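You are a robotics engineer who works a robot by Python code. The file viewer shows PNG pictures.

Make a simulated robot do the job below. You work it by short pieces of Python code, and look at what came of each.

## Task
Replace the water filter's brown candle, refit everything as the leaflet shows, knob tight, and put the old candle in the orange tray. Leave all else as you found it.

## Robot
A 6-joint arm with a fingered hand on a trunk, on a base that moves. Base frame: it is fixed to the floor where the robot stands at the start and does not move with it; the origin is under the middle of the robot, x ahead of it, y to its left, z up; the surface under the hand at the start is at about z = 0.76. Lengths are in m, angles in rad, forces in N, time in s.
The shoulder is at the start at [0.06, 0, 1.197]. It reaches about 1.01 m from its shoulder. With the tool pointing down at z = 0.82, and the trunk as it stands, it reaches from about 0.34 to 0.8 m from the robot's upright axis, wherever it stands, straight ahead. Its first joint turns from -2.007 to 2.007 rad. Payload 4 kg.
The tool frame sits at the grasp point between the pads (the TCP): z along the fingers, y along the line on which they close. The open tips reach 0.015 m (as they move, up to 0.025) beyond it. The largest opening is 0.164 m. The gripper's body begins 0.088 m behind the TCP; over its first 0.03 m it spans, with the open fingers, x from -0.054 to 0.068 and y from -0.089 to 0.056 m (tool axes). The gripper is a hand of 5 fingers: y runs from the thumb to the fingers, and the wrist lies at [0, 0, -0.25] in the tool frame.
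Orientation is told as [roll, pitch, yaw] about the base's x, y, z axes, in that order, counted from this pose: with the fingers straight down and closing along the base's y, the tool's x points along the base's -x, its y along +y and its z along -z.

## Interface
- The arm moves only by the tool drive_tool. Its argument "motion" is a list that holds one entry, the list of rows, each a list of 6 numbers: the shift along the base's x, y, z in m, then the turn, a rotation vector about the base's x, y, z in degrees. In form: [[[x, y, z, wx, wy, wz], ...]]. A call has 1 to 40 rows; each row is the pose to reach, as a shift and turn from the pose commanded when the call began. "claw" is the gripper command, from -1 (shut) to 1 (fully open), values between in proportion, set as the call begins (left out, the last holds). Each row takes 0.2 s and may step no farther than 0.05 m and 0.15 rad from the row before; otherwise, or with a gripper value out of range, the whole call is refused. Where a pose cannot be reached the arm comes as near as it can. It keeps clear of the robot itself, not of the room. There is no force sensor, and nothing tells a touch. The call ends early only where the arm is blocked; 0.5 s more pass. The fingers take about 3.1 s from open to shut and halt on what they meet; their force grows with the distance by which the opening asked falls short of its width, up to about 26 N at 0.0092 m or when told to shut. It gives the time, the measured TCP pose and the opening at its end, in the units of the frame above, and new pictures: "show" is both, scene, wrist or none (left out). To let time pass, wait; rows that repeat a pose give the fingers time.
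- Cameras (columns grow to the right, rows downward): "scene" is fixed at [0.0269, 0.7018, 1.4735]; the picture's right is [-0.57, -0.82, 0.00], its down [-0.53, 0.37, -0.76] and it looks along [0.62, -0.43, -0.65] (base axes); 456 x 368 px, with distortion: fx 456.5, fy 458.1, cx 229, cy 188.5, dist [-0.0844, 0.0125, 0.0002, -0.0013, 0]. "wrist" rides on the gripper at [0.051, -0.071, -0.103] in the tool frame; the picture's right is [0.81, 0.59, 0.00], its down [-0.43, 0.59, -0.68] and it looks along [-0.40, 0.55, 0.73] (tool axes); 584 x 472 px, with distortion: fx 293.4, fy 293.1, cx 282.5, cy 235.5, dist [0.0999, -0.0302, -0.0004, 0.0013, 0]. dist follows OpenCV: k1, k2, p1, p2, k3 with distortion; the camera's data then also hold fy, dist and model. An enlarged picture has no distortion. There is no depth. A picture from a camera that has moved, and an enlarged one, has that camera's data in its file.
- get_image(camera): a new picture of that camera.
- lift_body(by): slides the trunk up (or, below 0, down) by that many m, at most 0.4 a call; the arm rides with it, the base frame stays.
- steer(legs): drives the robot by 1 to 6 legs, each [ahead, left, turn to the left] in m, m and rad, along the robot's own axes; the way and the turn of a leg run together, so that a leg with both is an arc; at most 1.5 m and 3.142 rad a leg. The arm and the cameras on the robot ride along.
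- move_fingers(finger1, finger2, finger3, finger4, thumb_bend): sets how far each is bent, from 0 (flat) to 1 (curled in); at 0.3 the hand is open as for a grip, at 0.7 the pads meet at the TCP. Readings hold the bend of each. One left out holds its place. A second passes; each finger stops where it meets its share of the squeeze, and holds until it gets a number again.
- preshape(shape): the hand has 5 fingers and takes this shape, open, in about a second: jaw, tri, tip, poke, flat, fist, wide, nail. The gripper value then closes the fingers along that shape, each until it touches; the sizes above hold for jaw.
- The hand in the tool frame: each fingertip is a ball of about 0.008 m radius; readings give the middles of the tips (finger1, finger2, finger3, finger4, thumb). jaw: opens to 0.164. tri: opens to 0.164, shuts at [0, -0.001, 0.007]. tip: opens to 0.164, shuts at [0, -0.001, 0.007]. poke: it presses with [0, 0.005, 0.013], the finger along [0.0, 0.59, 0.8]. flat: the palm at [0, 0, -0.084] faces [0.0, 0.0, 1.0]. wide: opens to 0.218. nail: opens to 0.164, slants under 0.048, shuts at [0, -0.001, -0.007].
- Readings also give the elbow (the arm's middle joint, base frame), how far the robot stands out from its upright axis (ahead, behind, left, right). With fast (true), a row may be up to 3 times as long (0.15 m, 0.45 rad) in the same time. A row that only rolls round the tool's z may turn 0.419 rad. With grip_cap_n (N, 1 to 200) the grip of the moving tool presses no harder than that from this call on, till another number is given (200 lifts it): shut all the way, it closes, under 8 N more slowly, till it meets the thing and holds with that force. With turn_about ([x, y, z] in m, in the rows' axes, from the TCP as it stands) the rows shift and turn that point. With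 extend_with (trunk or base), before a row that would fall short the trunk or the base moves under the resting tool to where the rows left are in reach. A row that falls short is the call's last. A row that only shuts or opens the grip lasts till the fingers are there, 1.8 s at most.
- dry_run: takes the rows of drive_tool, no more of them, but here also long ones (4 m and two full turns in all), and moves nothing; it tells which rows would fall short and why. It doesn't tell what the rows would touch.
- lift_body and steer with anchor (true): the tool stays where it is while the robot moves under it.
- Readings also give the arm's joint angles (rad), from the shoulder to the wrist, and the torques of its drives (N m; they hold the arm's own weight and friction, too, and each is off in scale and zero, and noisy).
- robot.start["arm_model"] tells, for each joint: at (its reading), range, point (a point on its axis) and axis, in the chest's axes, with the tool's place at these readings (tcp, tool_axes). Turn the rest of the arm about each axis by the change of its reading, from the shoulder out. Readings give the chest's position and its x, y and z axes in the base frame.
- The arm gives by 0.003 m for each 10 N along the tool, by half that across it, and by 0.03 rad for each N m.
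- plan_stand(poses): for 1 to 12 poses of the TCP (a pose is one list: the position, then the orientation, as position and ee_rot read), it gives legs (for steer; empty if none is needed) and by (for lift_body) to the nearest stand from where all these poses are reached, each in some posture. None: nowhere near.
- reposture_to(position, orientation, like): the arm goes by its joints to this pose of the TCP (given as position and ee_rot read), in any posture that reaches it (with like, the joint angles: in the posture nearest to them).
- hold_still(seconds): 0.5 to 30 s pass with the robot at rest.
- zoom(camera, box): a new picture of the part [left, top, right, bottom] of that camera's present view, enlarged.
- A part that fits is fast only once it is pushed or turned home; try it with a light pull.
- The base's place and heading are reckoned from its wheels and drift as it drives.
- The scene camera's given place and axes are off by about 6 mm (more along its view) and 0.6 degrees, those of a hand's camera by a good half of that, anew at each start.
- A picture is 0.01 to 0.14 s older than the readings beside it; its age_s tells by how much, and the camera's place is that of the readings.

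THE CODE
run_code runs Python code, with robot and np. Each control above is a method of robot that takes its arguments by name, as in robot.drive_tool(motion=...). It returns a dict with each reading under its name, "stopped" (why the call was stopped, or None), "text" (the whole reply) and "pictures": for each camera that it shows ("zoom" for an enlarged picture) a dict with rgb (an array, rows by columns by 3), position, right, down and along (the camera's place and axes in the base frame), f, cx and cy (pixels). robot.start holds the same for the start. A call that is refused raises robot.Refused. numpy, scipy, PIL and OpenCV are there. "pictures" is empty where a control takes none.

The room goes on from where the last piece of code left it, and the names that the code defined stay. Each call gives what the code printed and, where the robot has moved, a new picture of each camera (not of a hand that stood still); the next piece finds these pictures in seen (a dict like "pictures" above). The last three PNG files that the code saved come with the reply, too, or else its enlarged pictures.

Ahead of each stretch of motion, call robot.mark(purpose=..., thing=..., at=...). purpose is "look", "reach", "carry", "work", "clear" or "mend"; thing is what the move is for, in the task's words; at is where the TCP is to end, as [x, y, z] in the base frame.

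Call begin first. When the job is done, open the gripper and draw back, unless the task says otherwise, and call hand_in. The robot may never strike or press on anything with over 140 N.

Request:
begin()

```text
The code runs in /workdir/runs/start0.
time_s: 0.0
position: [0.4907, 0.1711, 0.9807]
ee_rot: [0.0, 0.001, 0.0]
width: 0.1638
shape: jaw
bend: [0.3, 0.3, 0.3, 0.3, 0.3]
fingertips: [[0.0849, -0.028, 0.0071], [0.0528, 0.0731, 0.0063], [-0.0532, 0.0735, 0.0072], [-0.0848, -0.0275, 0.0072], [0.0004, -0.0904, 0.0063]]
joint angles: [-0.377, 0.375, 0.0, 2.046, 0.0, 0.719, -1.194]
joint torques: [1.73, -14.85, 1.73, -7.54, -0.13, -0.13, -0.26]
elbow: [0.2148, 0.059, 1.5113]
trunk travel left (down, up): [-0.725, 0.265]
robot x, y, heading: [0.0025, 0.0037, 0.003]
stands out: [0.587, 0.308, 0.308, 0.308]
chest position: [0.0024, 0.0014, 1.1973]
chest axes: [[1.0, 0.0, -0.0012], [0.0, 1.0, -0.0015], [0.0012, 0.0015, 1.0]]
at 0 s; pictures: scene, wrist
```

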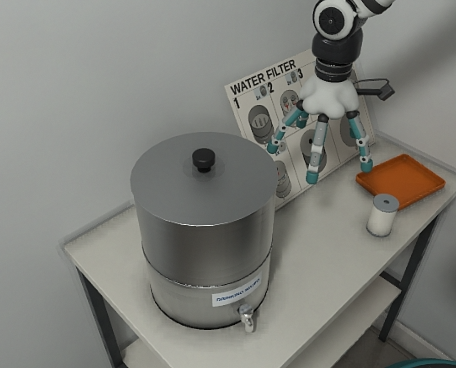

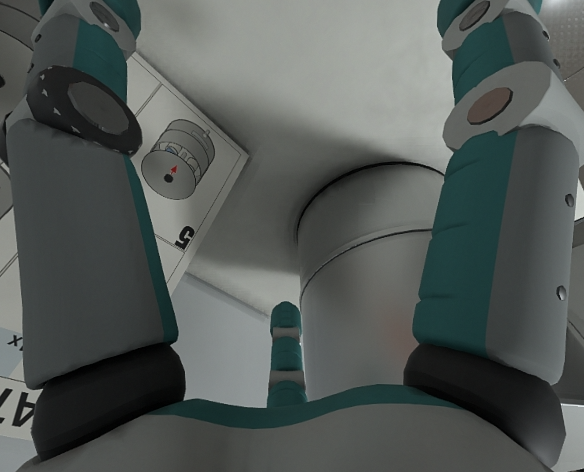

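```python
from PIL import Image
import cv2
def save(p,name,scale=1):
    im=Image.fromarray(p['rgb'] if isinstance(p,dict) else p)
    if scale!=1: im=im.resize((int(im.width*scale),int(im.height*scale)),Image.LANCZOS)
    im.save(name)
print(robot.start.keys())
print(robot.start['arm_model'])
z=robot.zoom(camera='scene',box=[215,40,385,210]); print(z['text']); save(z['pictures']['zoom'],'a.png',2)
print({k:v for k,v in z['pictures']['zoom'].items() if k!='rgb'})
z=robot.zoom(camera='scene',box=[110,120,310,350]); save(z['pictures']['zoom'],'b.png',2)
z=robot.zoom(camera='scene',box=[340,140,456,250]); save(z['pictures']['zoom'],'c.png',2)
```

```text
dict_keys(['stopped', 'text', 'time_s', 'position', 'ee_rot', 'width', 'shape', 'bend', 'fingertips', 'joint angles', 'joint torques', 'elbow', 'trunk travel left (down, up)', 'robot x, y, heading', 'stands out', 'chest position', 'chest axes', 'pictures', 'arm_model'])
{'at': [-0.37664, 0.37559, 0.0, 2.04605, 0.00052, 0.7196, -1.1945], 'range': [[-1.95477, 1.95477], [-0.31416, 2.70526], [0.0, 0.0], [0.03491, 2.56563], [-2.86234, 2.86234], [-1.41372, 1.41372], [-3.00197, 3.00197]], 'point': [[0.0587, -0.0016, -0.0996], [0.0586, -0.0018, 0.0004], [0.0945, 0.0124, 0.0989], [0.2122, 0.0587, 0.3145], [0.3189, 0.1009, 0.2432], [0.4876, 0.1679, 0.0368], [0.4877, 0.168, -0.0332]], 'axis': [[0.0012, 0.0015, -1.0], [-0.3678, 0.9299, 0.0009], [0.0, 0.0, 0.0], [-0.3678, 0.9299, 0.0009], [0.614, 0.2436, -0.7508], [-0.3675, 0.93, 0.0013], [0.0015, 0.0019, -1.0]], 'slides': [False, False, False, False, False, False, False], 'tcp': [0.488, 0.1684, -0.2132], 'tool_axes': [[-1.0, 0.0, -0.0015], [0.0, 1.0, 0.0019], [0.0015, 0.0019, -1.0]]}
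2.16 times; it has an f, cx and cy of its own
{'position': array([0.0269, 0.7018, 1.4735]), 'right': array([-0.5704, -0.8213,  0.    ]), 'down': array([-0.5347,  0.3713, -0.7591]), 'along': array([ 0.6235, -0.433 , -0.651 ]), 'f': 984.9, 'cx': 71.2, 'cy': 325.8, 'age_s': 0.096}
at 0 s; pictures: a.png, b.png, c.png
```

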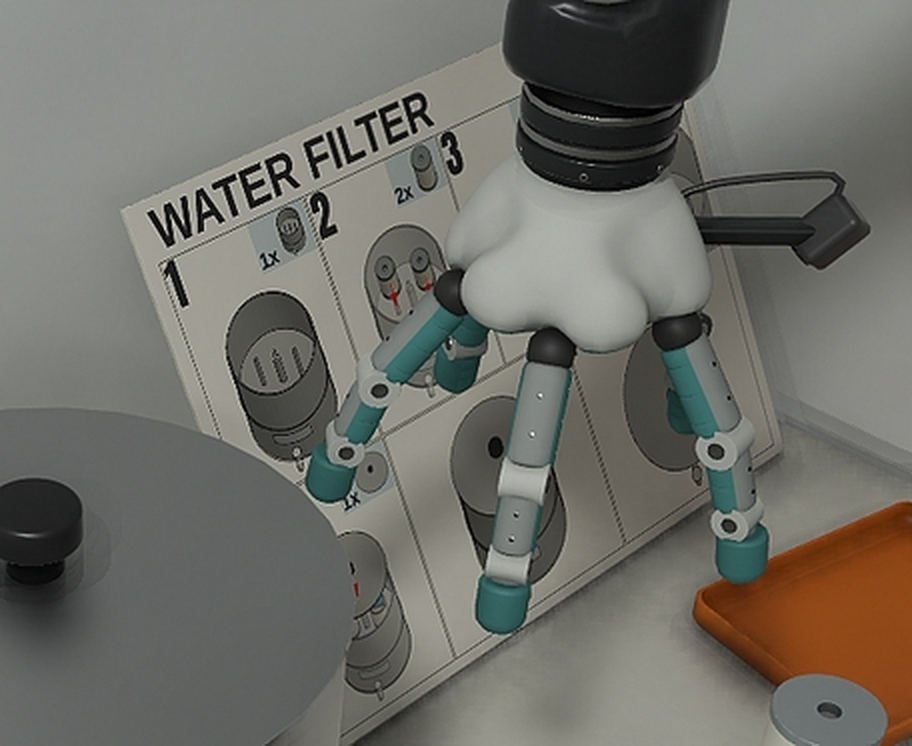

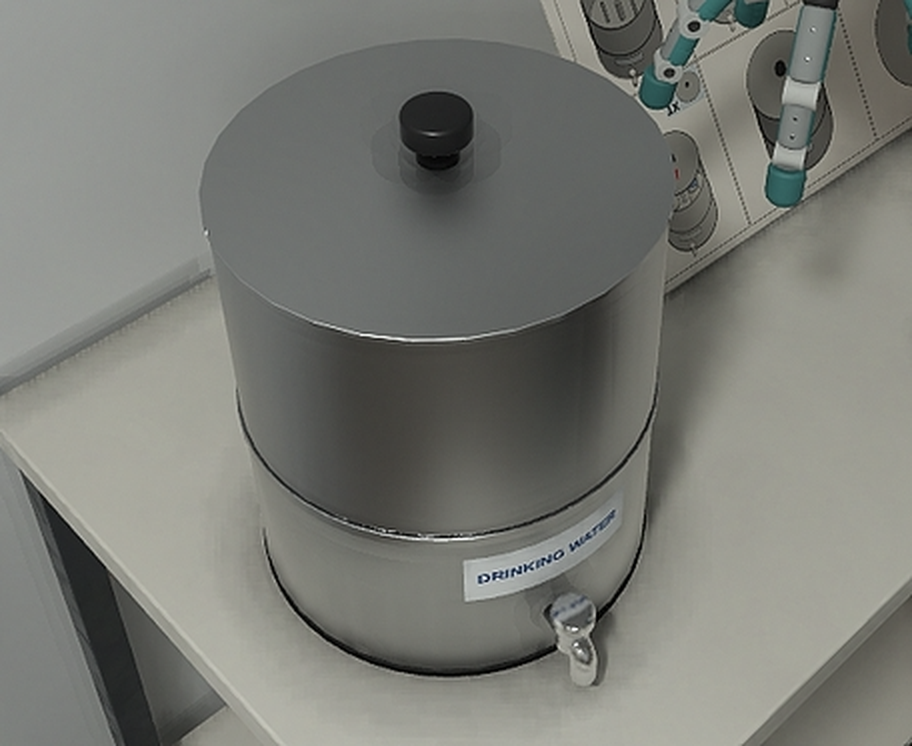

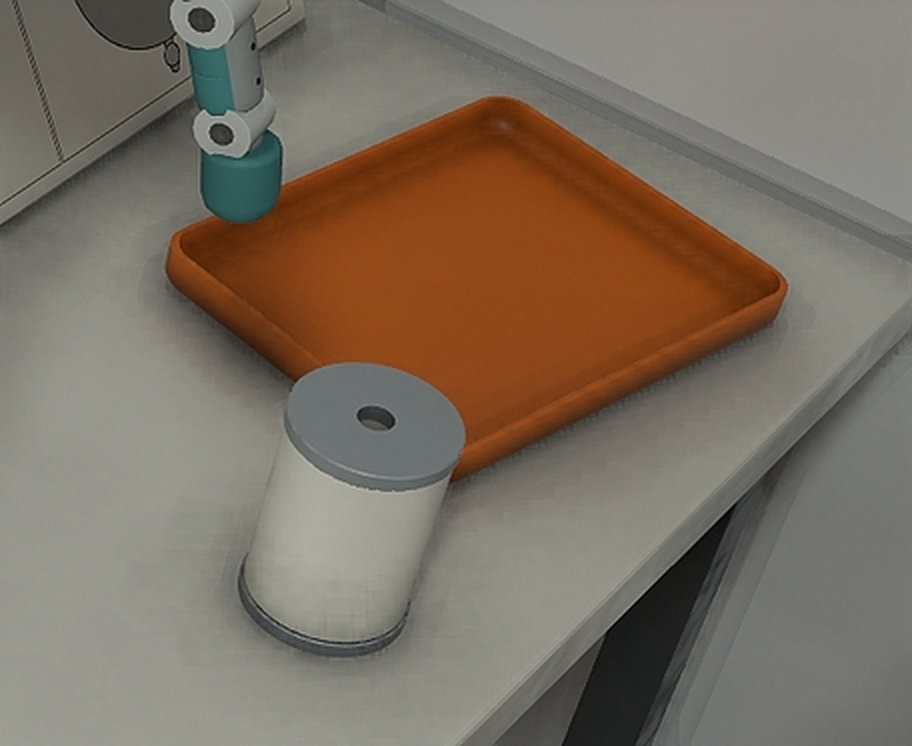

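```python
z=robot.zoom(camera='scene',box=[230,70,306,146]); print(z['text']); save(z['pictures']['zoom'],'a.png',2)
z=robot.zoom(camera='scene',box=[262,120,342,200]); save(z['pictures']['zoom'],'b.png',2)
z=robot.zoom(camera='wrist',box=[110,60,270,270]); save(z['pictures']['zoom'],'c.png',2)
```

```text
4.85 times; it has an f, cx and cy of its own
at 0 s; pictures: a.png, b.png, c.png
```

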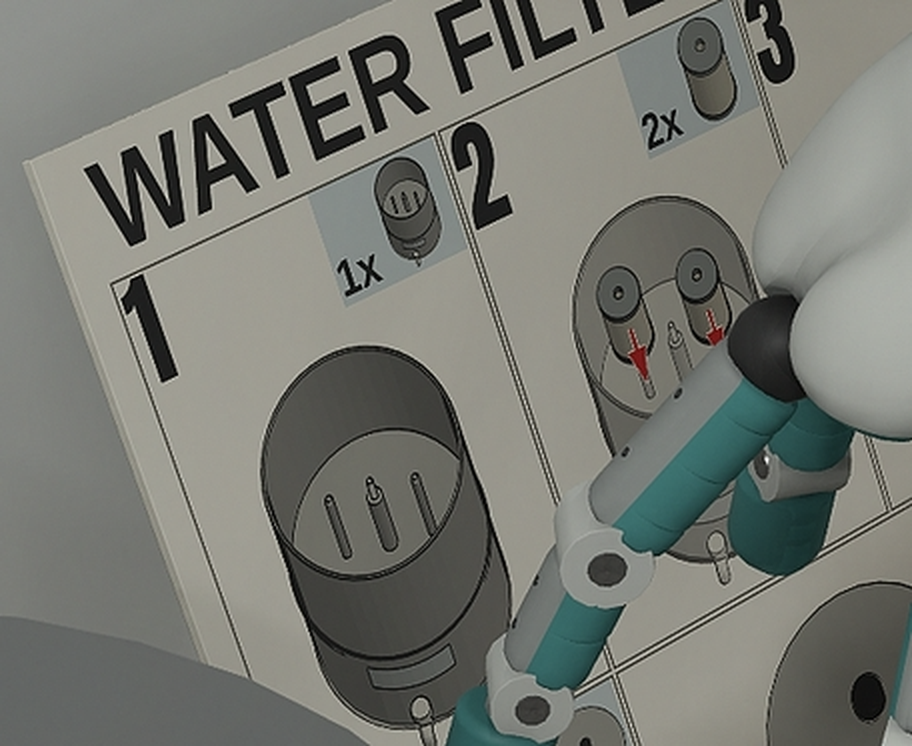

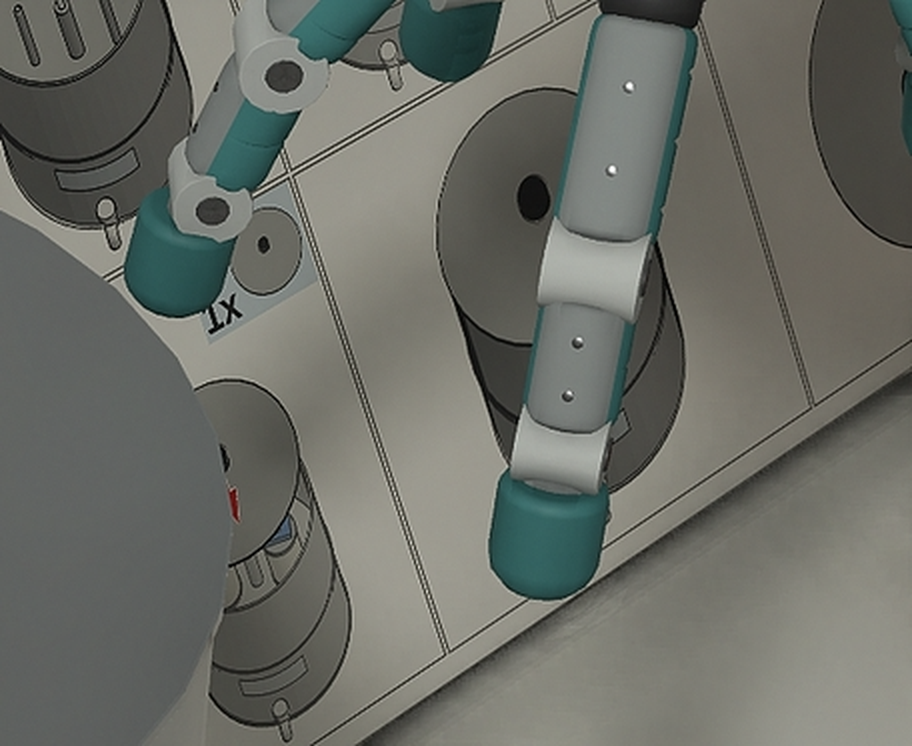

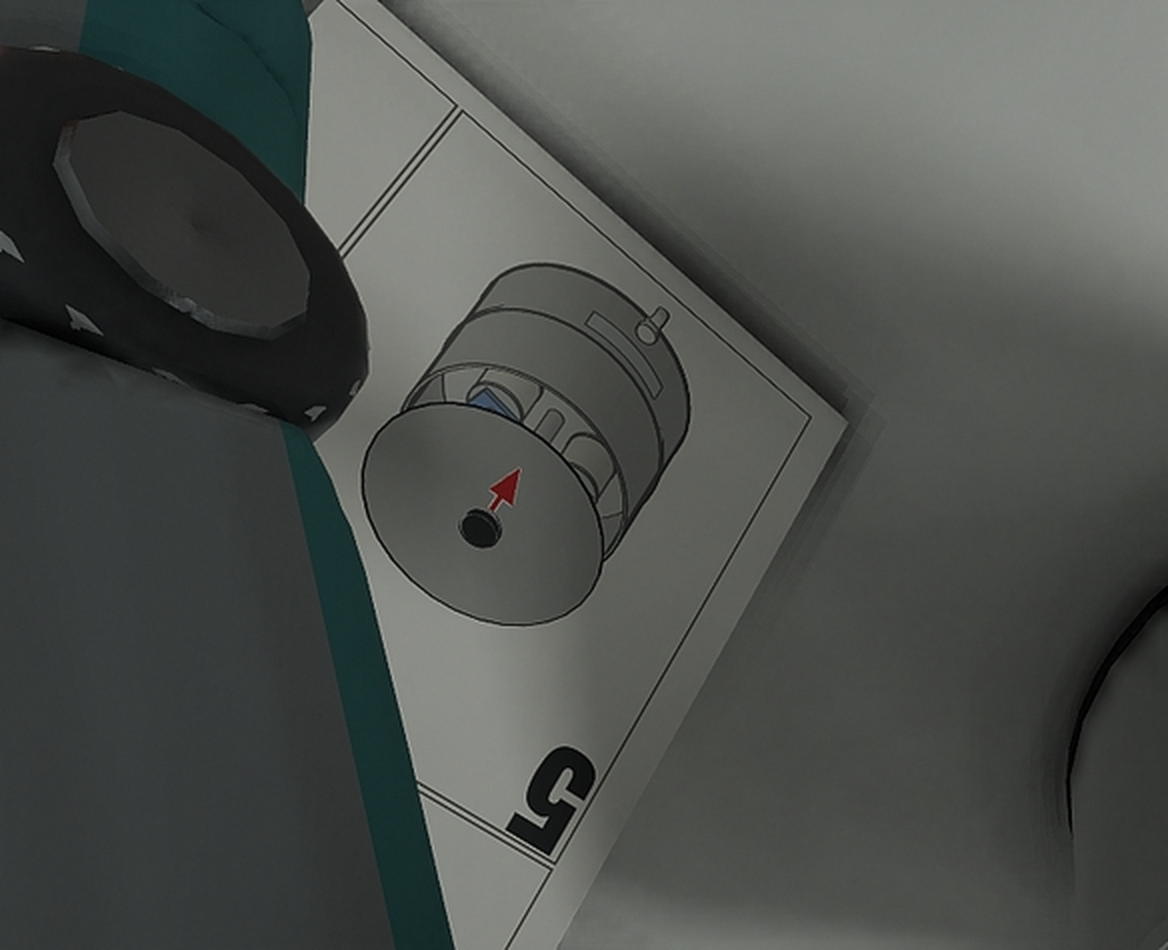

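```python
from scipy.spatial.transform import Rotation as Rot
from scipy.optimize import least_squares
S0=robot.start['pictures']['scene']; W0=robot.start['pictures']['wrist']
print({k:v for k,v in S0.items() if k!='rgb'})
print({k:v for k,v in W0.items() if k!='rgb'})
def camK(p):
    K=np.array([[p['f'],0,p['cx']],[0,p.get('fy',p['f']),p['cy']],[0,0,1.]])
    d=np.array(p['dist'],float) if 'dist' in p and p['dist'] is not None else np.zeros(5)
    R=np.array([p['right'],p['down'],p['along']],float)
    return K,d,R,np.array(p['position'],float)
def ray(p,u,v):
    K,d,R,c=camK(p)
    n=cv2.undistortPoints(np.array([[[u,v]]],float),K,d)[0,0]
    r=R.T@np.array([n[0],n[1],1.]); return c,r/np.linalg.norm(r)
def onz(p,u,v,z):
    c,r=ray(p,u,v); return c+r*(z-c[2])/r[2]
def proj(p,X):
    K,d,R,c=camK(p); X=np.atleast_2d(np.array(X,float))
    Xc=(X-c)@R.T
    return cv2.projectPoints(Xc,np.zeros(3),np.zeros(3),K,d)[0][:,0,:]
def tri(obs):
    A=np.zeros((3,3));b=np.zeros(3)
    for p,u,v in obs:
        c,r=ray(p,u,v);M=np.eye(3)-np.outer(r,r);A+=M;b+=M@c
    X=np.linalg.solve(A,b)
    return X,[np.round(proj(p,X)[0]-[u,v],1) for p,u,v in obs]
def zm(cam,box,name=None,s=2):
    z=robot.zoom(camera=cam,box=list(box))['pictures']['zoom']
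    if name: save(z,name,s)
    return z
zb=zm('scene',[110,120,310,350],'b.png')
print(zb['rgb'].shape,{k:v for k,v in zb.items() if k!='rgb'})
zc=zm('scene',[340,140,456,250])
# base ring
pts=[(263,535),(272,575),(300,618),(350,655),(400,671),(450,675),(500,668),(550,652),(610,606),(635,567),(646,520)]
P=np.array([onz(zb,u/2,v/2,0.762) for u,v in pts])
def fitc(P):
    f=lambda q:np.hypot(P[:,0]-q[0],P[:,1]-q[1])-q[2]
    r=least_squares(f,[P[:,0].mean(),P[:,1].mean(),0.05]); return r.x,np.abs(r.fun).max()
print(fitc(P))
lid=[(200,190),(215,135),(260,87),(330,53),(440,39),(540,53),(610,84),(672,180),(650,255),(590,305),(520,331),(440,341),(350,331),(270,300),(215,245)]
for z in [0.98,1.0,1.02,1.04,1.06]:
    P=np.array([onz(zb,u/2,v/2,z) for u,v in lid]); print(z,fitc(P))
for uv in [(58,243),(130,366),(456,172),(376,131)]:
    print(uv,onz(S0,*uv,0.76))
for uv in [(170,245),(497,95),(789,285),(460,465)]:
    print('tray',onz(zc,uv[0]/2,uv[1]/2,0.775))
P=np.array([onz(zc,u/2,v/2,0.76) for u,v in [(239,585),(255,622),(290,645),(335,656),(380,649),(404,628)]]);print(fitc(P))
for z in [0.82,0.83,0.84,0.85]:
    P=np.array([onz(zc,u/2,v/2,z) for u,v in [(287,405),(310,372),(360,362),(420,376),(464,430),(440,470),(390,478),(330,463)]]);print(z,fitc(P))
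```

```text
{'position': array([0.0269, 0.7018, 1.4735]), 'right': array([-0.5704, -0.8213,  0.    ]), 'down': array([-0.5347,  0.3713, -0.7591]), 'along': array([ 0.6235, -0.433 , -0.651 ]), 'f': 456.5, 'cx': 229.0, 'cy': 188.5, 'fy': 458.1, 'dist': array([-0.0844,  0.0125,  0.0002, -0.0013,  0.    ]), 'model': 'radial', 'age_s': 0.096}
{'position': array([0.4372, 0.1003, 1.0848]), 'right': array([-8.090e-01,  5.877e-01,  5.000e-04]), 'down': array([0.4338, 0.5965, 0.6753]), 'along': array([ 0.3966,  0.5466, -0.7375]), 'f': 293.4, 'cx': 282.5, 'cy': 235.5, 'fy': 293.1, 'dist': array([ 0.0999, -0.0302, -0.0004,  0.0013,  0.    ]), 'model': 'radial', 'age_s': 0.095}
(373, 456, 3) {'position': array([0.0269, 0.7018, 1.4735]), 'right': array([-0.5704, -0.8213,  0.    ]), 'down': array([-0.5347,  0.3713, -0.7591]), 'along': array([ 0.6235, -0.433 , -0.651 ]), 'f': 732.2, 'cx': 258.8, 'cy': 110.2, 'age_s': 0.096}
(array([0.51106743, 0.41238252, 0.11596376]), np.float64(0.0008749425887398521))
0.98 (array([0.55815575, 0.38587391, 0.12810269]), np.float64(0.003597640459632123))
1.0 (array([0.53662563, 0.3986774 , 0.12291109]), np.float64(0.0034518394254417356))
1.02 (array([0.51509551, 0.41148089, 0.11771949]), np.float64(0.0033060383895595347))
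1.04 (array([0.49356539, 0.42428437, 0.11252789]), np.float64(0.0031602373542322093))
1.06 (array([0.47203526, 0.43708786, 0.10733629]), np.float64(0.0030144363184927275))
(58, 243) [0.77201131 0.62771172 0.76      ]
(130, 366) [0.43143225 0.62214249 0.76      ]
(456, 172) [ 0.43104021 -0.2886148   0.76      ]
(376, 131) [ 0.67726384 -0.26004235  0.76      ]
tray [ 0.5568833  -0.04516799  0.775     ]
tray [ 0.54912766 -0.21881191  0.775     ]
tray [ 0.41364416 -0.21130989  0.775     ]
tray [ 0.41894998 -0.03772905  0.775     ]
(array([0.41164509, 0.03432119, 0.02682094]), np.float64(0.00038964896374675886))
0.82 (array([0.42331929, 0.01476244, 0.02783488]), np.float64(0.0009188666320843232))
0.83 (array([0.41725319, 0.02527564, 0.02740894]), np.float64(0.0009048059351748315))
0.84 (array([0.4111871 , 0.03578884, 0.02698301]), np.float64(0.0008907452382239146))
0.85 (array([0.405121  , 0.04630204, 0.02655707]), np.float64(0.0008766845413049618))
at 0 s; pictures: b.png
```

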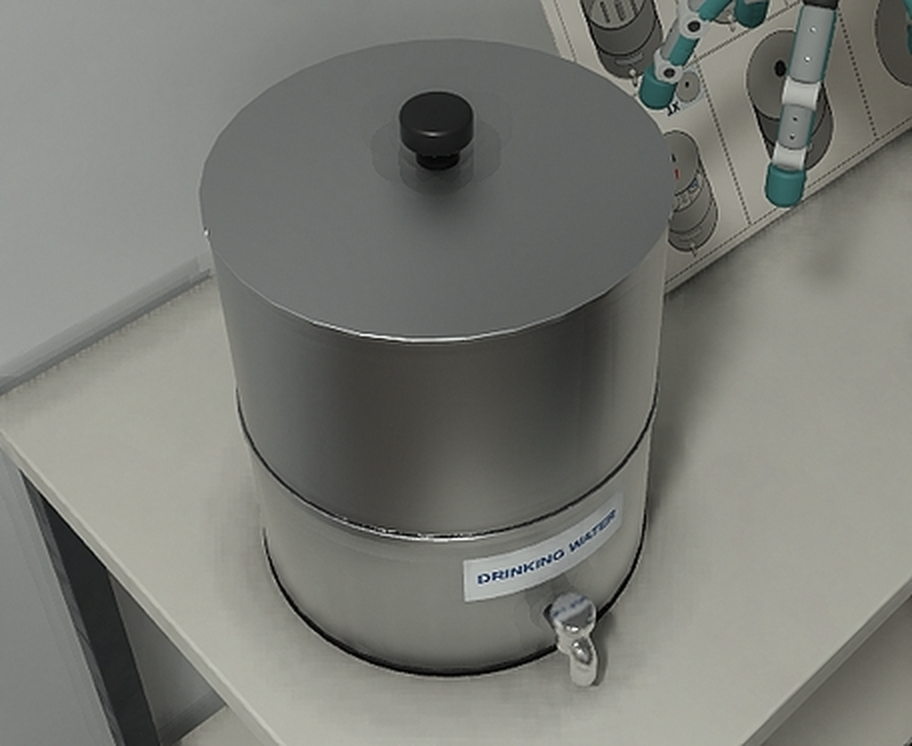

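```python
def ortho(p,z,xr,yr,res=0.001,grid=0.05):
    xs=np.arange(xr[1],xr[0],-res); ys=np.arange(yr[1],yr[0],-res)
    X,Y=np.meshgrid(xs,ys,indexing='ij')
    uv=proj(p,np.c_[X.ravel(),Y.ravel(),np.full(X.size,z)]).reshape(X.shape+(2,)).astype(np.float32)
    im=cv2.remap(p['rgb'],uv[...,0],uv[...,1],cv2.INTER_CUBIC)
    im=np.ascontiguousarray(im)
    if grid:
        for gx in np.arange(np.ceil(xr[0]/grid)*grid,xr[1],grid):
            i=int(round((xr[1]-gx)/res)); cv2.line(im,(0,i),(im.shape[1],i),(255,255,0),1); cv2.putText(im,'%.3f'%gx,(2,i-2),0,0.4,(255,0,0),1)
        for gy in np.arange(np.ceil(yr[0]/grid)*grid,yr[1],grid):
            j=int(round((yr[1]-gy)/res)); cv2.line(im,(j,0),(j,im.shape[0]),(255,255,0),1); cv2.putText(im,'%.3f'%gy,(j+2,12),0,0.4,(255,0,0),1)
    return im
save(ortho(S0,0.76,(0.25,0.85),(-0.35,0.7)),'a.png')
zk=zm('scene',[173,135,235,185],'b.png')
```

```text
at 0 s; pictures: a.png, b.png
```

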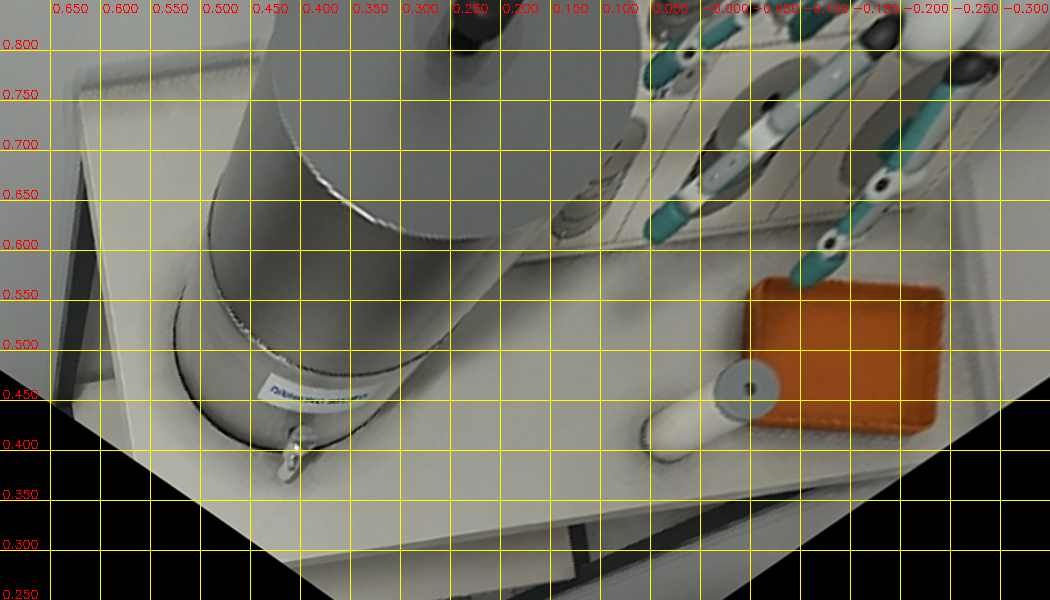

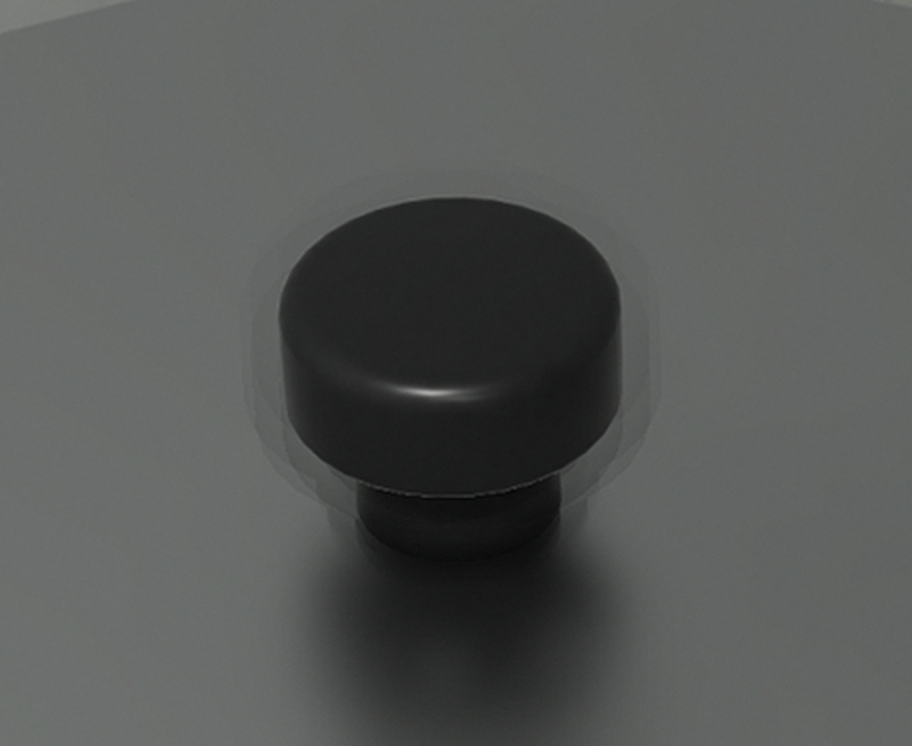

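```python
R0=np.diag([-1.,1,-1])
def toolR(r): return Rot.from_euler('xyz',r['ee_rot']).as_matrix()@R0
def tipsW(r): return np.array(r['position'])+np.array(r['fingertips'])@toolR(r).T
def overlay(p,pts,name,s=2,rad=None,col=(255,0,0)):
    im=cv2.resize(p['rgb'],None,fx=s,fy=s,interpolation=cv2.INTER_CUBIC)
    for X in pts:
        u,v=(proj(p,X)[0]+0.5)*s-0.5
        cv2.circle(im,(int(round(u)),int(round(v))),2,col,-1)
        if rad:
            d=(np.array(X)-p['position'])@p['along']; cv2.circle(im,(int(round(u)),int(round(v))),int(rad/d*p['f']*s),col,1)
    save(im,name)
cur=robot.start
zt=zm('scene',[255,95,385,195])
overlay(zt,tipsW(cur),'a.png',rad=0.008)
top=[(281,312),(300,262),(360,215),(450,197),(540,214),(600,255),(620,310),(590,362),(520,390),(440,397),(360,385),(305,355)]
for z in [1.045,1.05,1.055,1.06]:
    print('top',z,fitc(np.array([onz(zk,u/2,v/2,z) for u,v in top])))
bot=[(288,408),(320,455),(370,483),(450,495),(530,485),(590,450),(618,400)]
for z in [1.035,1.04,1.045]:
    print('bot',z,fitc(np.array([onz(zk,u/2,v/2,z) for u,v in bot])))
neck=[(358,505),(375,535),(410,553),(460,560),(510,552),(545,533),(561,503)]
for z in [1.02,1.025,1.03]:
    print('neck',z,fitc(np.array([onz(zk,u/2,v/2,z) for u,v in neck])))
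p0=np.array(cur['position'])
for tgt in [(0.512,0.412,1.12),(0.512,0.412,1.2),(0.512,0.412,0.94),(0.41,0.19,0.79),(0.485,-0.13,0.83)]:
    print(tgt,robot.dry_run(motion=[[list(np.array(tgt)-p0)+[0,0,0]]])['text'])
```

```text
top 1.045 (array([0.52679045, 0.40329156, 0.01815748]), np.float64(0.0008717617207950508))
top 1.05 (array([0.52095743, 0.40677474, 0.01794561]), np.float64(0.0008615894724147213))
top 1.055 (array([0.5151244 , 0.41025792, 0.01773374]), np.float64(0.0008514172241034547))
top 1.06 (array([0.50929137, 0.41374109, 0.01752187]), np.float64(0.0008412449757108226))
bot 1.035 (array([0.5235055 , 0.40536726, 0.01782204]), np.float64(0.00033708995601388486))
bot 1.04 (array([0.51784295, 0.40874734, 0.01761883]), np.float64(0.00033324628546045273))
bot 1.045 (array([0.5121804 , 0.41212741, 0.01741561]), np.float64(0.0003294026149196494))
neck 1.02 (array([0.52443607, 0.40466859, 0.01122969]), np.float64(0.0001843403531369501))
neck 1.025 (array([0.51895055, 0.40794457, 0.01110588]), np.float64(0.00018230793464711105))
neck 1.03 (array([0.51346504, 0.41122055, 0.01098207]), np.float64(0.00018027551615840826))
(0.512, 0.412, 1.12) every row is in reach
fingertips at the last pose, as now bent (base frame): [[0.426, 0.383, 1.115], [0.458, 0.484, 1.115], [0.564, 0.484, 1.115], [0.596, 0.383, 1.115], [0.511, 0.321, 1.115]]
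(0.512, 0.412, 1.2) every row is in reach
fingertips at the last pose, as now bent (base frame): [[0.426, 0.383, 1.195], [0.458, 0.484, 1.195], [0.564, 0.484, 1.195], [0.596, 0.383, 1.195], [0.511, 0.321, 1.195]]
(0.512, 0.412, 0.94) every row is in reach
fingertips at the last pose, as now bent (base frame): [[0.426, 0.383, 0.935], [0.458, 0.484, 0.935], [0.564, 0.484, 0.935], [0.596, 0.383, 0.935], [0.511, 0.321, 0.935]]
(0.41, 0.19, 0.79) every row is in reach
fingertips at the last pose, as now bent (base frame): [[0.324, 0.161, 0.785], [0.356, 0.262, 0.785], [0.462, 0.262, 0.785], [0.494, 0.161, 0.785], [0.409, 0.099, 0.785]]
(0.485, -0.13, 0.83) every row is in reach
fingertips at the last pose, as now bent (base frame): [[0.399, -0.159, 0.825], [0.431, -0.058, 0.825], [0.537, -0.058, 0.825], [0.569, -0.159, 0.825], [0.484, -0.221, 0.825]]
at 0 s; pictures: scene, wrist, a.png
```

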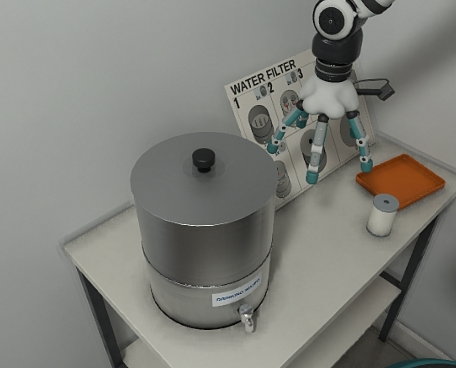

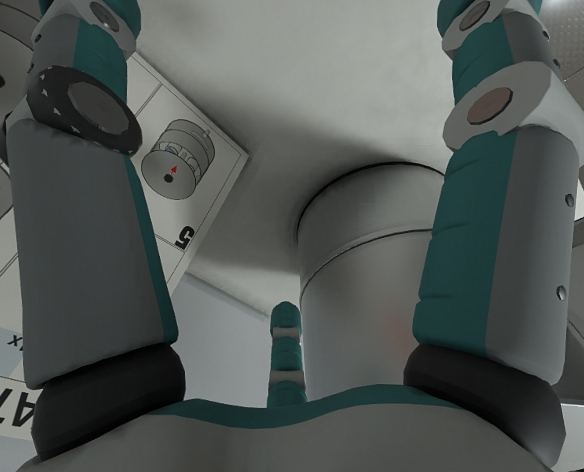

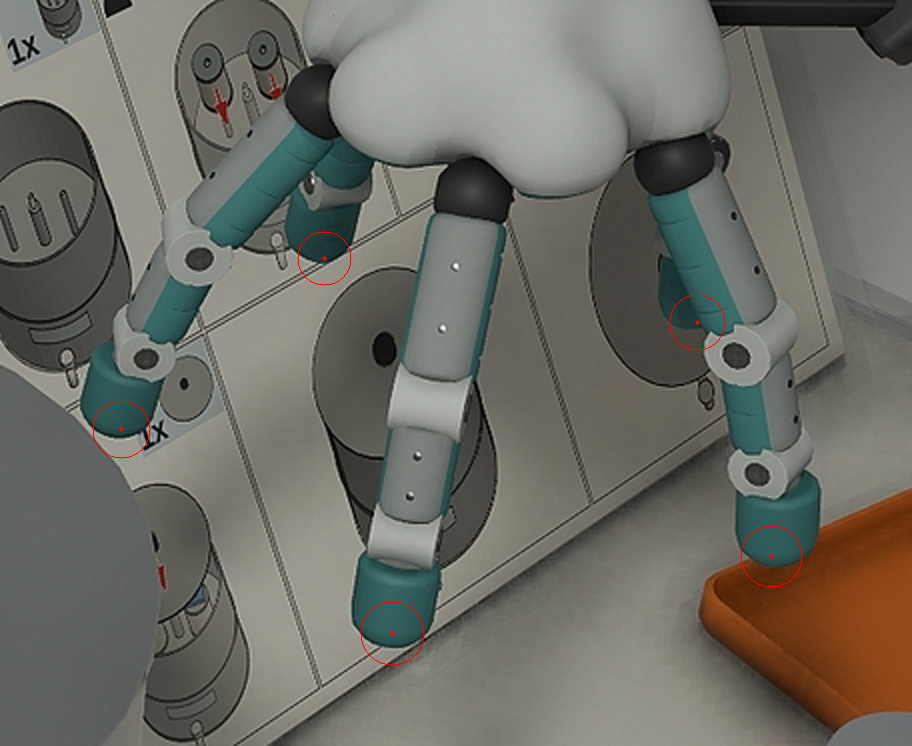

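```python
cmd={'p':np.array(robot.start['position'],float),'R':Rot.identity()}
log=[]
def yawR(deg): return Rot.from_euler('z',deg,degrees=True)
def smooth_path(wps,blend=0.03):
    wps=[np.array(w,float) for w in wps]
    pts=[wps[0]]
    for i in range(1,len(wps)-1):
        a,b,c=wps[i-1],wps[i],wps[i+1]
        la,lc=np.linalg.norm(b-a),np.linalg.norm(c-b)
        if la<1e-9 or lc<1e-9: continue
        ra,rc=min(blend,la/2),min(blend,lc/2)
        s=b+(a-b)/la*ra; e=b+(c-b)/lc*rc
        for t in np.linspace(0,1,9): pts.append((1-t)**2*s+2*t*(1-t)*b+t*t*e)
    pts.append(wps[-1]); return np.array(pts)
def mkrows(wps,R=None,step=0.035,rstep=0.12,blend=0.03,rwin=(0,1),n=None,ease=True):
    P=smooth_path([cmd['p']]+list(wps),blend)
    s=np.r_[0,np.cumsum(np.linalg.norm(np.diff(P,axis=0),axis=1))]
    R=cmd['R'] if R is None else R
    rv=(R*cmd['R'].inv()).as_rotvec()
    k=1.25 if ease else 1
    if n is None: n=int(max(1,np.ceil(k*s[-1]/step),np.ceil(k*np.linalg.norm(rv)/rstep/(rwin[1]-rwin[0]))))
    rows=[]
    for i in range(1,n+1):
        t=i/n
        if ease: t=0.5*t+0.5*(3*t*t-2*t**3)
        p=np.array([np.interp(t*s[-1],s,P[:,j]) for j in range(3)]) if s[-1]>1e-9 else P[-1]
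        f=np.clip((t-rwin[0])/(rwin[1]-rwin[0]),0,1)
        rows.append([float(x) for x in np.r_[p-cmd['p'],np.degrees(rv*f)]])
    return rows
def brief(r):
    print('t',r['time_s'],'pos',r['position'],'rot',r['ee_rot'],'w',r['width'],'stop',r['stopped'])
    print('  cmd',np.round(cmd['p'],4),np.round(cmd['R'].as_euler('xyz'),3),'bend',r['bend'],'\n  q',r['joint angles'],'\n  tq',r['joint torques'])
def run(rows,quiet=False,**kw):
    global cur
    r=robot.drive_tool(motion=[rows],**kw); cur=r; log.append(r)
    if r['stopped'] is None:
        cmd['p']=cmd['p']+np.array(rows[-1][:3]); cmd['R']=Rot.from_rotvec(np.radians(rows[-1][3:]))*cmd['R']
    else:
        print('STOPPED',r['text']); cmd['p']=np.array(r['position']); cmd['R']=Rot.from_euler('xyz',r['ee_rot'])
    if not quiet: brief(r)
    return r
def go(wps,R=None,step=0.035,rstep=0.12,blend=0.03,rwin=(0,1),n=None,ease=True,**kw):
    return run(mkrows(wps,R,step,rstep,blend,rwin,n,ease),**kw)
robot.mark(purpose='reach',thing='lid of the water filter',at=[0.513,0.411,1.06])
r=go([(0.495,0.20,1.125),(0.513,0.411,1.125),(0.513,0.411,1.105)],blend=0.06,step=0.04,claw=-0.1)
print(r['text'])
zl=zm('scene',[220,45,380,215],'a.png',2)
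```

```text
t 3.5 pos [0.5121, 0.4089, 1.1081] rot [0.0, 0.001, 0.0] w 0.0727 stop None
  cmd [0.513 0.411 1.105] [0. 0. 0.] bend [0.52, 0.52, 0.52, 0.52, 0.52] 
  q [-0.735, 0.552, 0.0, 1.408, 0.0, 1.182, -0.838] 
  tq [1.65, -19.38, 2.04, -9.05, -0.04, -0.2, -0.17]
time_s: 3.5
position: [0.5121, 0.4089, 1.1081]
ee_rot: [0.0, 0.001, 0.0]
width: 0.0727
shape: jaw
bend: [0.52, 0.52, 0.52, 0.52, 0.52]
fingertips: [[0.0429, -0.0139, 0.0067], [0.0258, 0.0355, 0.0062], [-0.0256, 0.0355, 0.0067], [-0.043, -0.014, 0.007], [0.0, -0.045, 0.007]]
joint angles: [-0.735, 0.552, 0.0, 1.408, 0.0, 1.182, -0.838]
joint torques: [1.65, -19.38, 2.04, -9.05, -0.04, -0.2, -0.17]
elbow: [0.2208, 0.1469, 1.4744]
joints allow a turn about the tool's z of: [3.84, -2.094]
trunk travel left (down, up): [-0.725, 0.265]
robot x, y, heading: [0.0025, 0.0037, 0.003]
stands out: [0.591, 0.308, 0.48, 0.308]
chest position: [0.0016, 0.0025, 1.1954]
chest axes: [[1.0, 0.0, -0.0012], [0.0, 1.0, -0.0023], [0.0012, 0.0023, 1.0]]
at 3 s; pictures: scene, wrist, a.png
```

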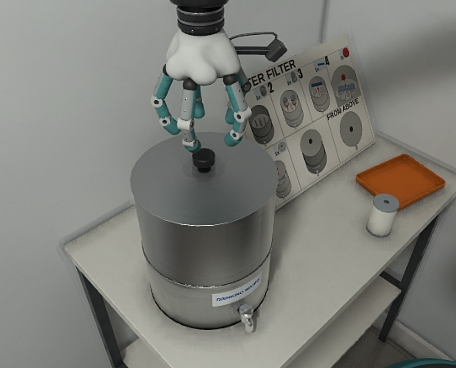

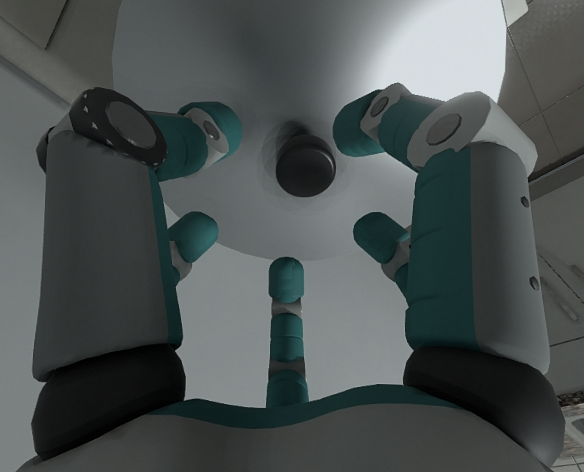

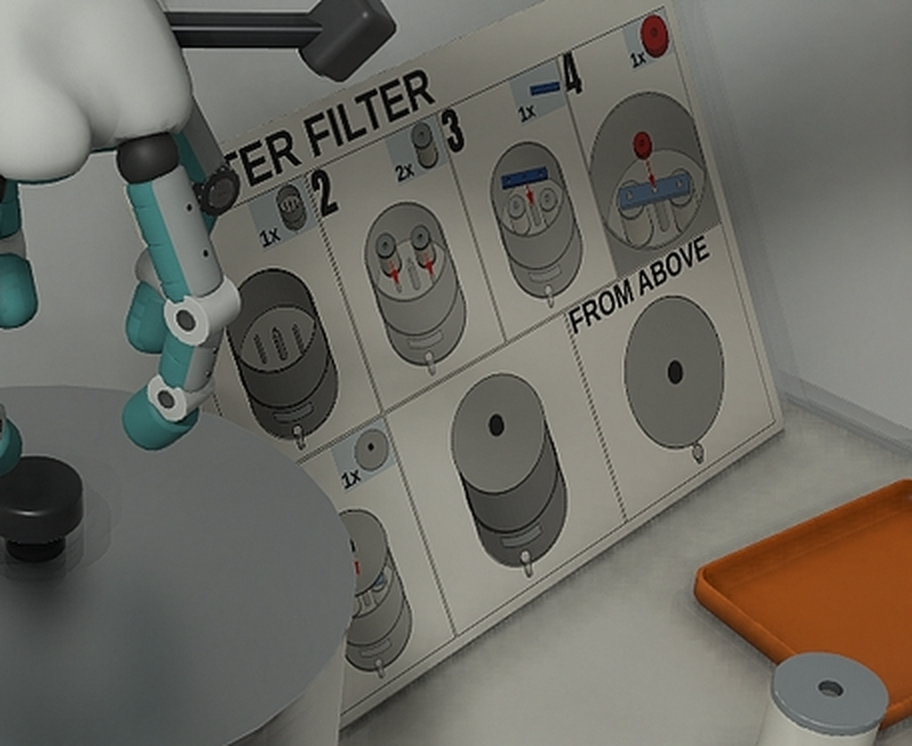

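```python
W1=seen['wrist']; S1=seen['scene']
z3=zm('scene',[300,45,362,120],'a.png',2)
z4=zm('wrist',[246,105,366,215],'b.png',2)
z5=zm('scene',[318,42,366,100],'c.png',2)
print({k:v for k,v in W1.items() if k!='rgb'})
```

```text
{'position': array([0.4597, 0.3368, 1.2104]), 'right': array([-8.089e-01,  5.879e-01, -3.000e-04]), 'down': array([0.4328, 0.5959, 0.6763]), 'along': array([ 0.3978,  0.5469, -0.7366]), 'f': 293.4, 'cx': 282.5, 'cy': 235.5, 'fy': 293.1, 'dist': array([ 0.0999, -0.0302, -0.0004,  0.0013,  0.    ]), 'model': 'radial', 'age_s': 0.083}
at 3 s; pictures: a.png, b.png, c.png
```

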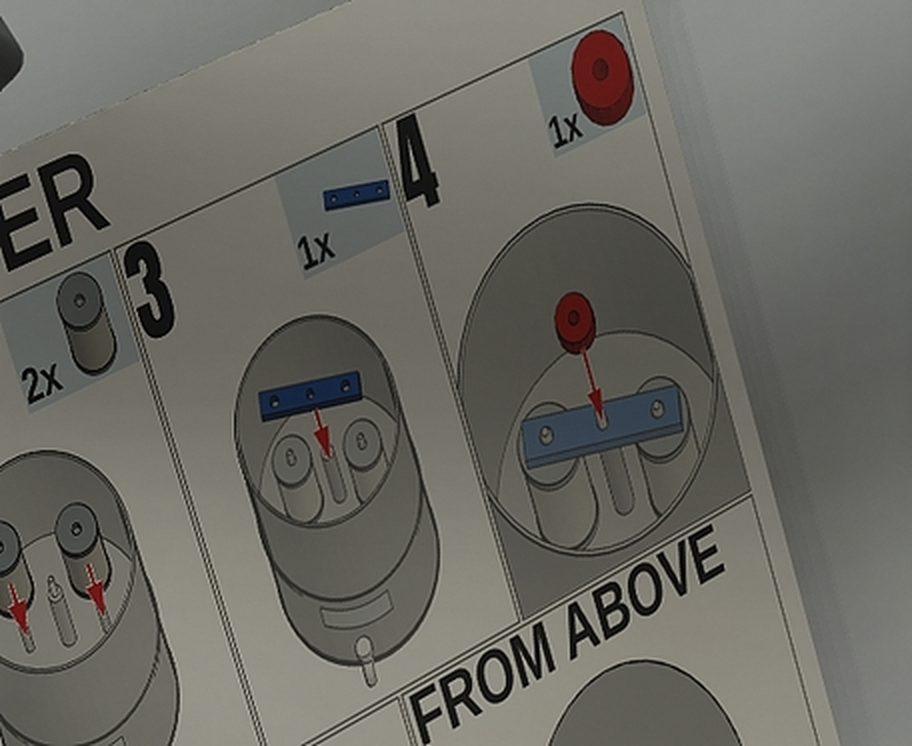

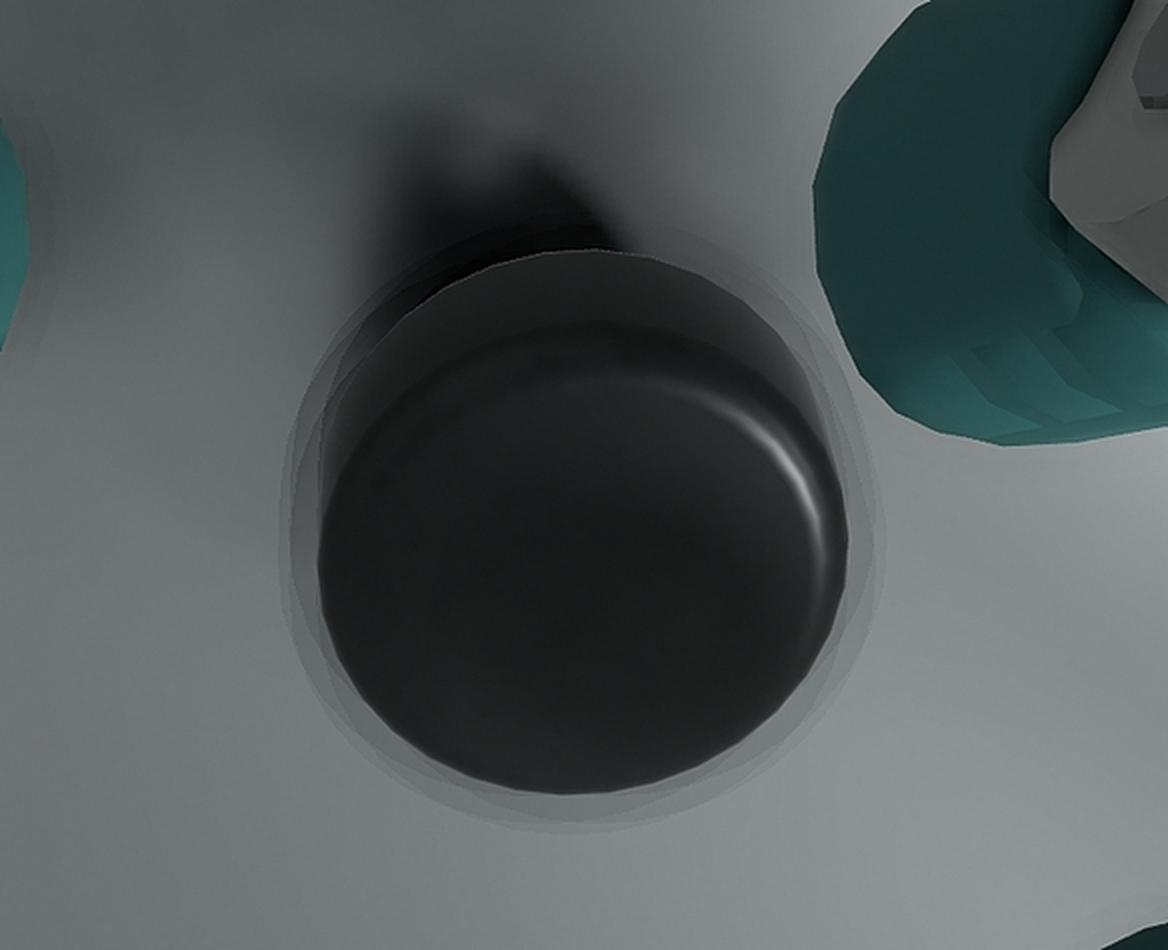

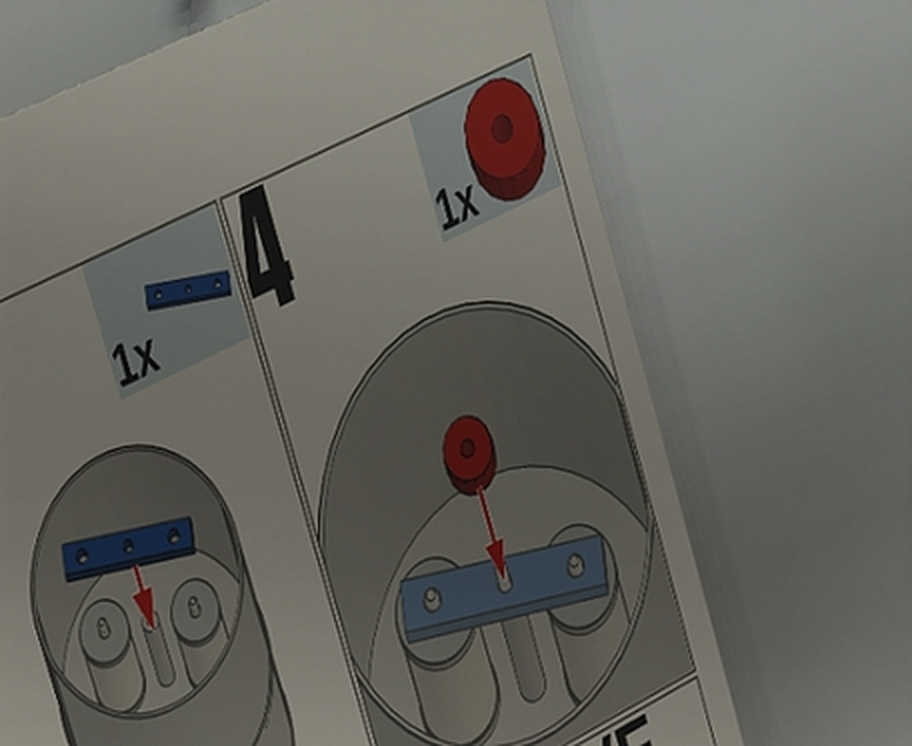

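```python
topw=[(319,560),(330,630),(380,715),(470,775),(580,794),(700,768),(790,700),(840,600),(848,540),(820,450),(740,370),(600,325),(460,350),(360,440)]
botw=[(322,440),(350,372),(420,305),(500,265),(590,250),(680,270),(760,325),(812,410)]
for z in [1.045,1.05,1.055,1.06]:
    print('top',z,fitc(np.array([onz(z4,u/2,v/2,z) for u,v in topw])))
for z in [1.035,1.04,1.045]:
    print('bot',z,fitc(np.array([onz(z4,u/2,v/2,z) for u,v in botw])))
lidw=[(113,50),(114,80),(118,12),(230,250),(270,259),(320,259),(345,254),(506,50),(505,20),(504,80)]
for z in [1.015,1.02,1.025,1.03]:
    print('lid',z,fitc(np.array([onz(W1,u,v,z) for u,v in lidw])))
overlay(W1,tipsW(cur),'a.png',rad=0.008)
zt=zm('scene',[140,60,270,180]); overlay(zt,tipsW(cur),'b.png',rad=0.008)
```

```text
top 1.045 (array([0.50508109, 0.42413804, 0.01918453]), np.float64(0.0005380687170201473))
top 1.05 (array([0.50370923, 0.42149783, 0.01860458]), np.float64(0.0005218030380003957))
top 1.055 (array([0.50233737, 0.41885762, 0.01802464]), np.float64(0.0005055373589825905))
top 1.06 (array([0.50096551, 0.41621742, 0.0174447 ]), np.float64(0.0004892716799594007))
bot 1.035 (array([0.504985  , 0.42299581, 0.01893395]), np.float64(0.00017070635987858143))
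bot 1.04 (array([0.5036941 , 0.42053869, 0.01839421]), np.float64(0.0001658401581903675))
bot 1.045 (array([0.50240319, 0.41808157, 0.01785448]), np.float64(0.0001609739564898162))
lid 1.015 (array([0.50330168, 0.42014249, 0.12046346]), np.float64(0.0021611379819844595))
lid 1.02 (array([0.50218598, 0.41800988, 0.11738098]), np.float64(0.00210583762414783))
lid 1.025 (array([0.50107028, 0.41587727, 0.1142985 ]), np.float64(0.0020505348559554937))
lid 1.03 (array([0.49995457, 0.41374466, 0.11121601]), np.float64(0.0019952345626366857))
at 3 s; pictures: a.png, b.png
```

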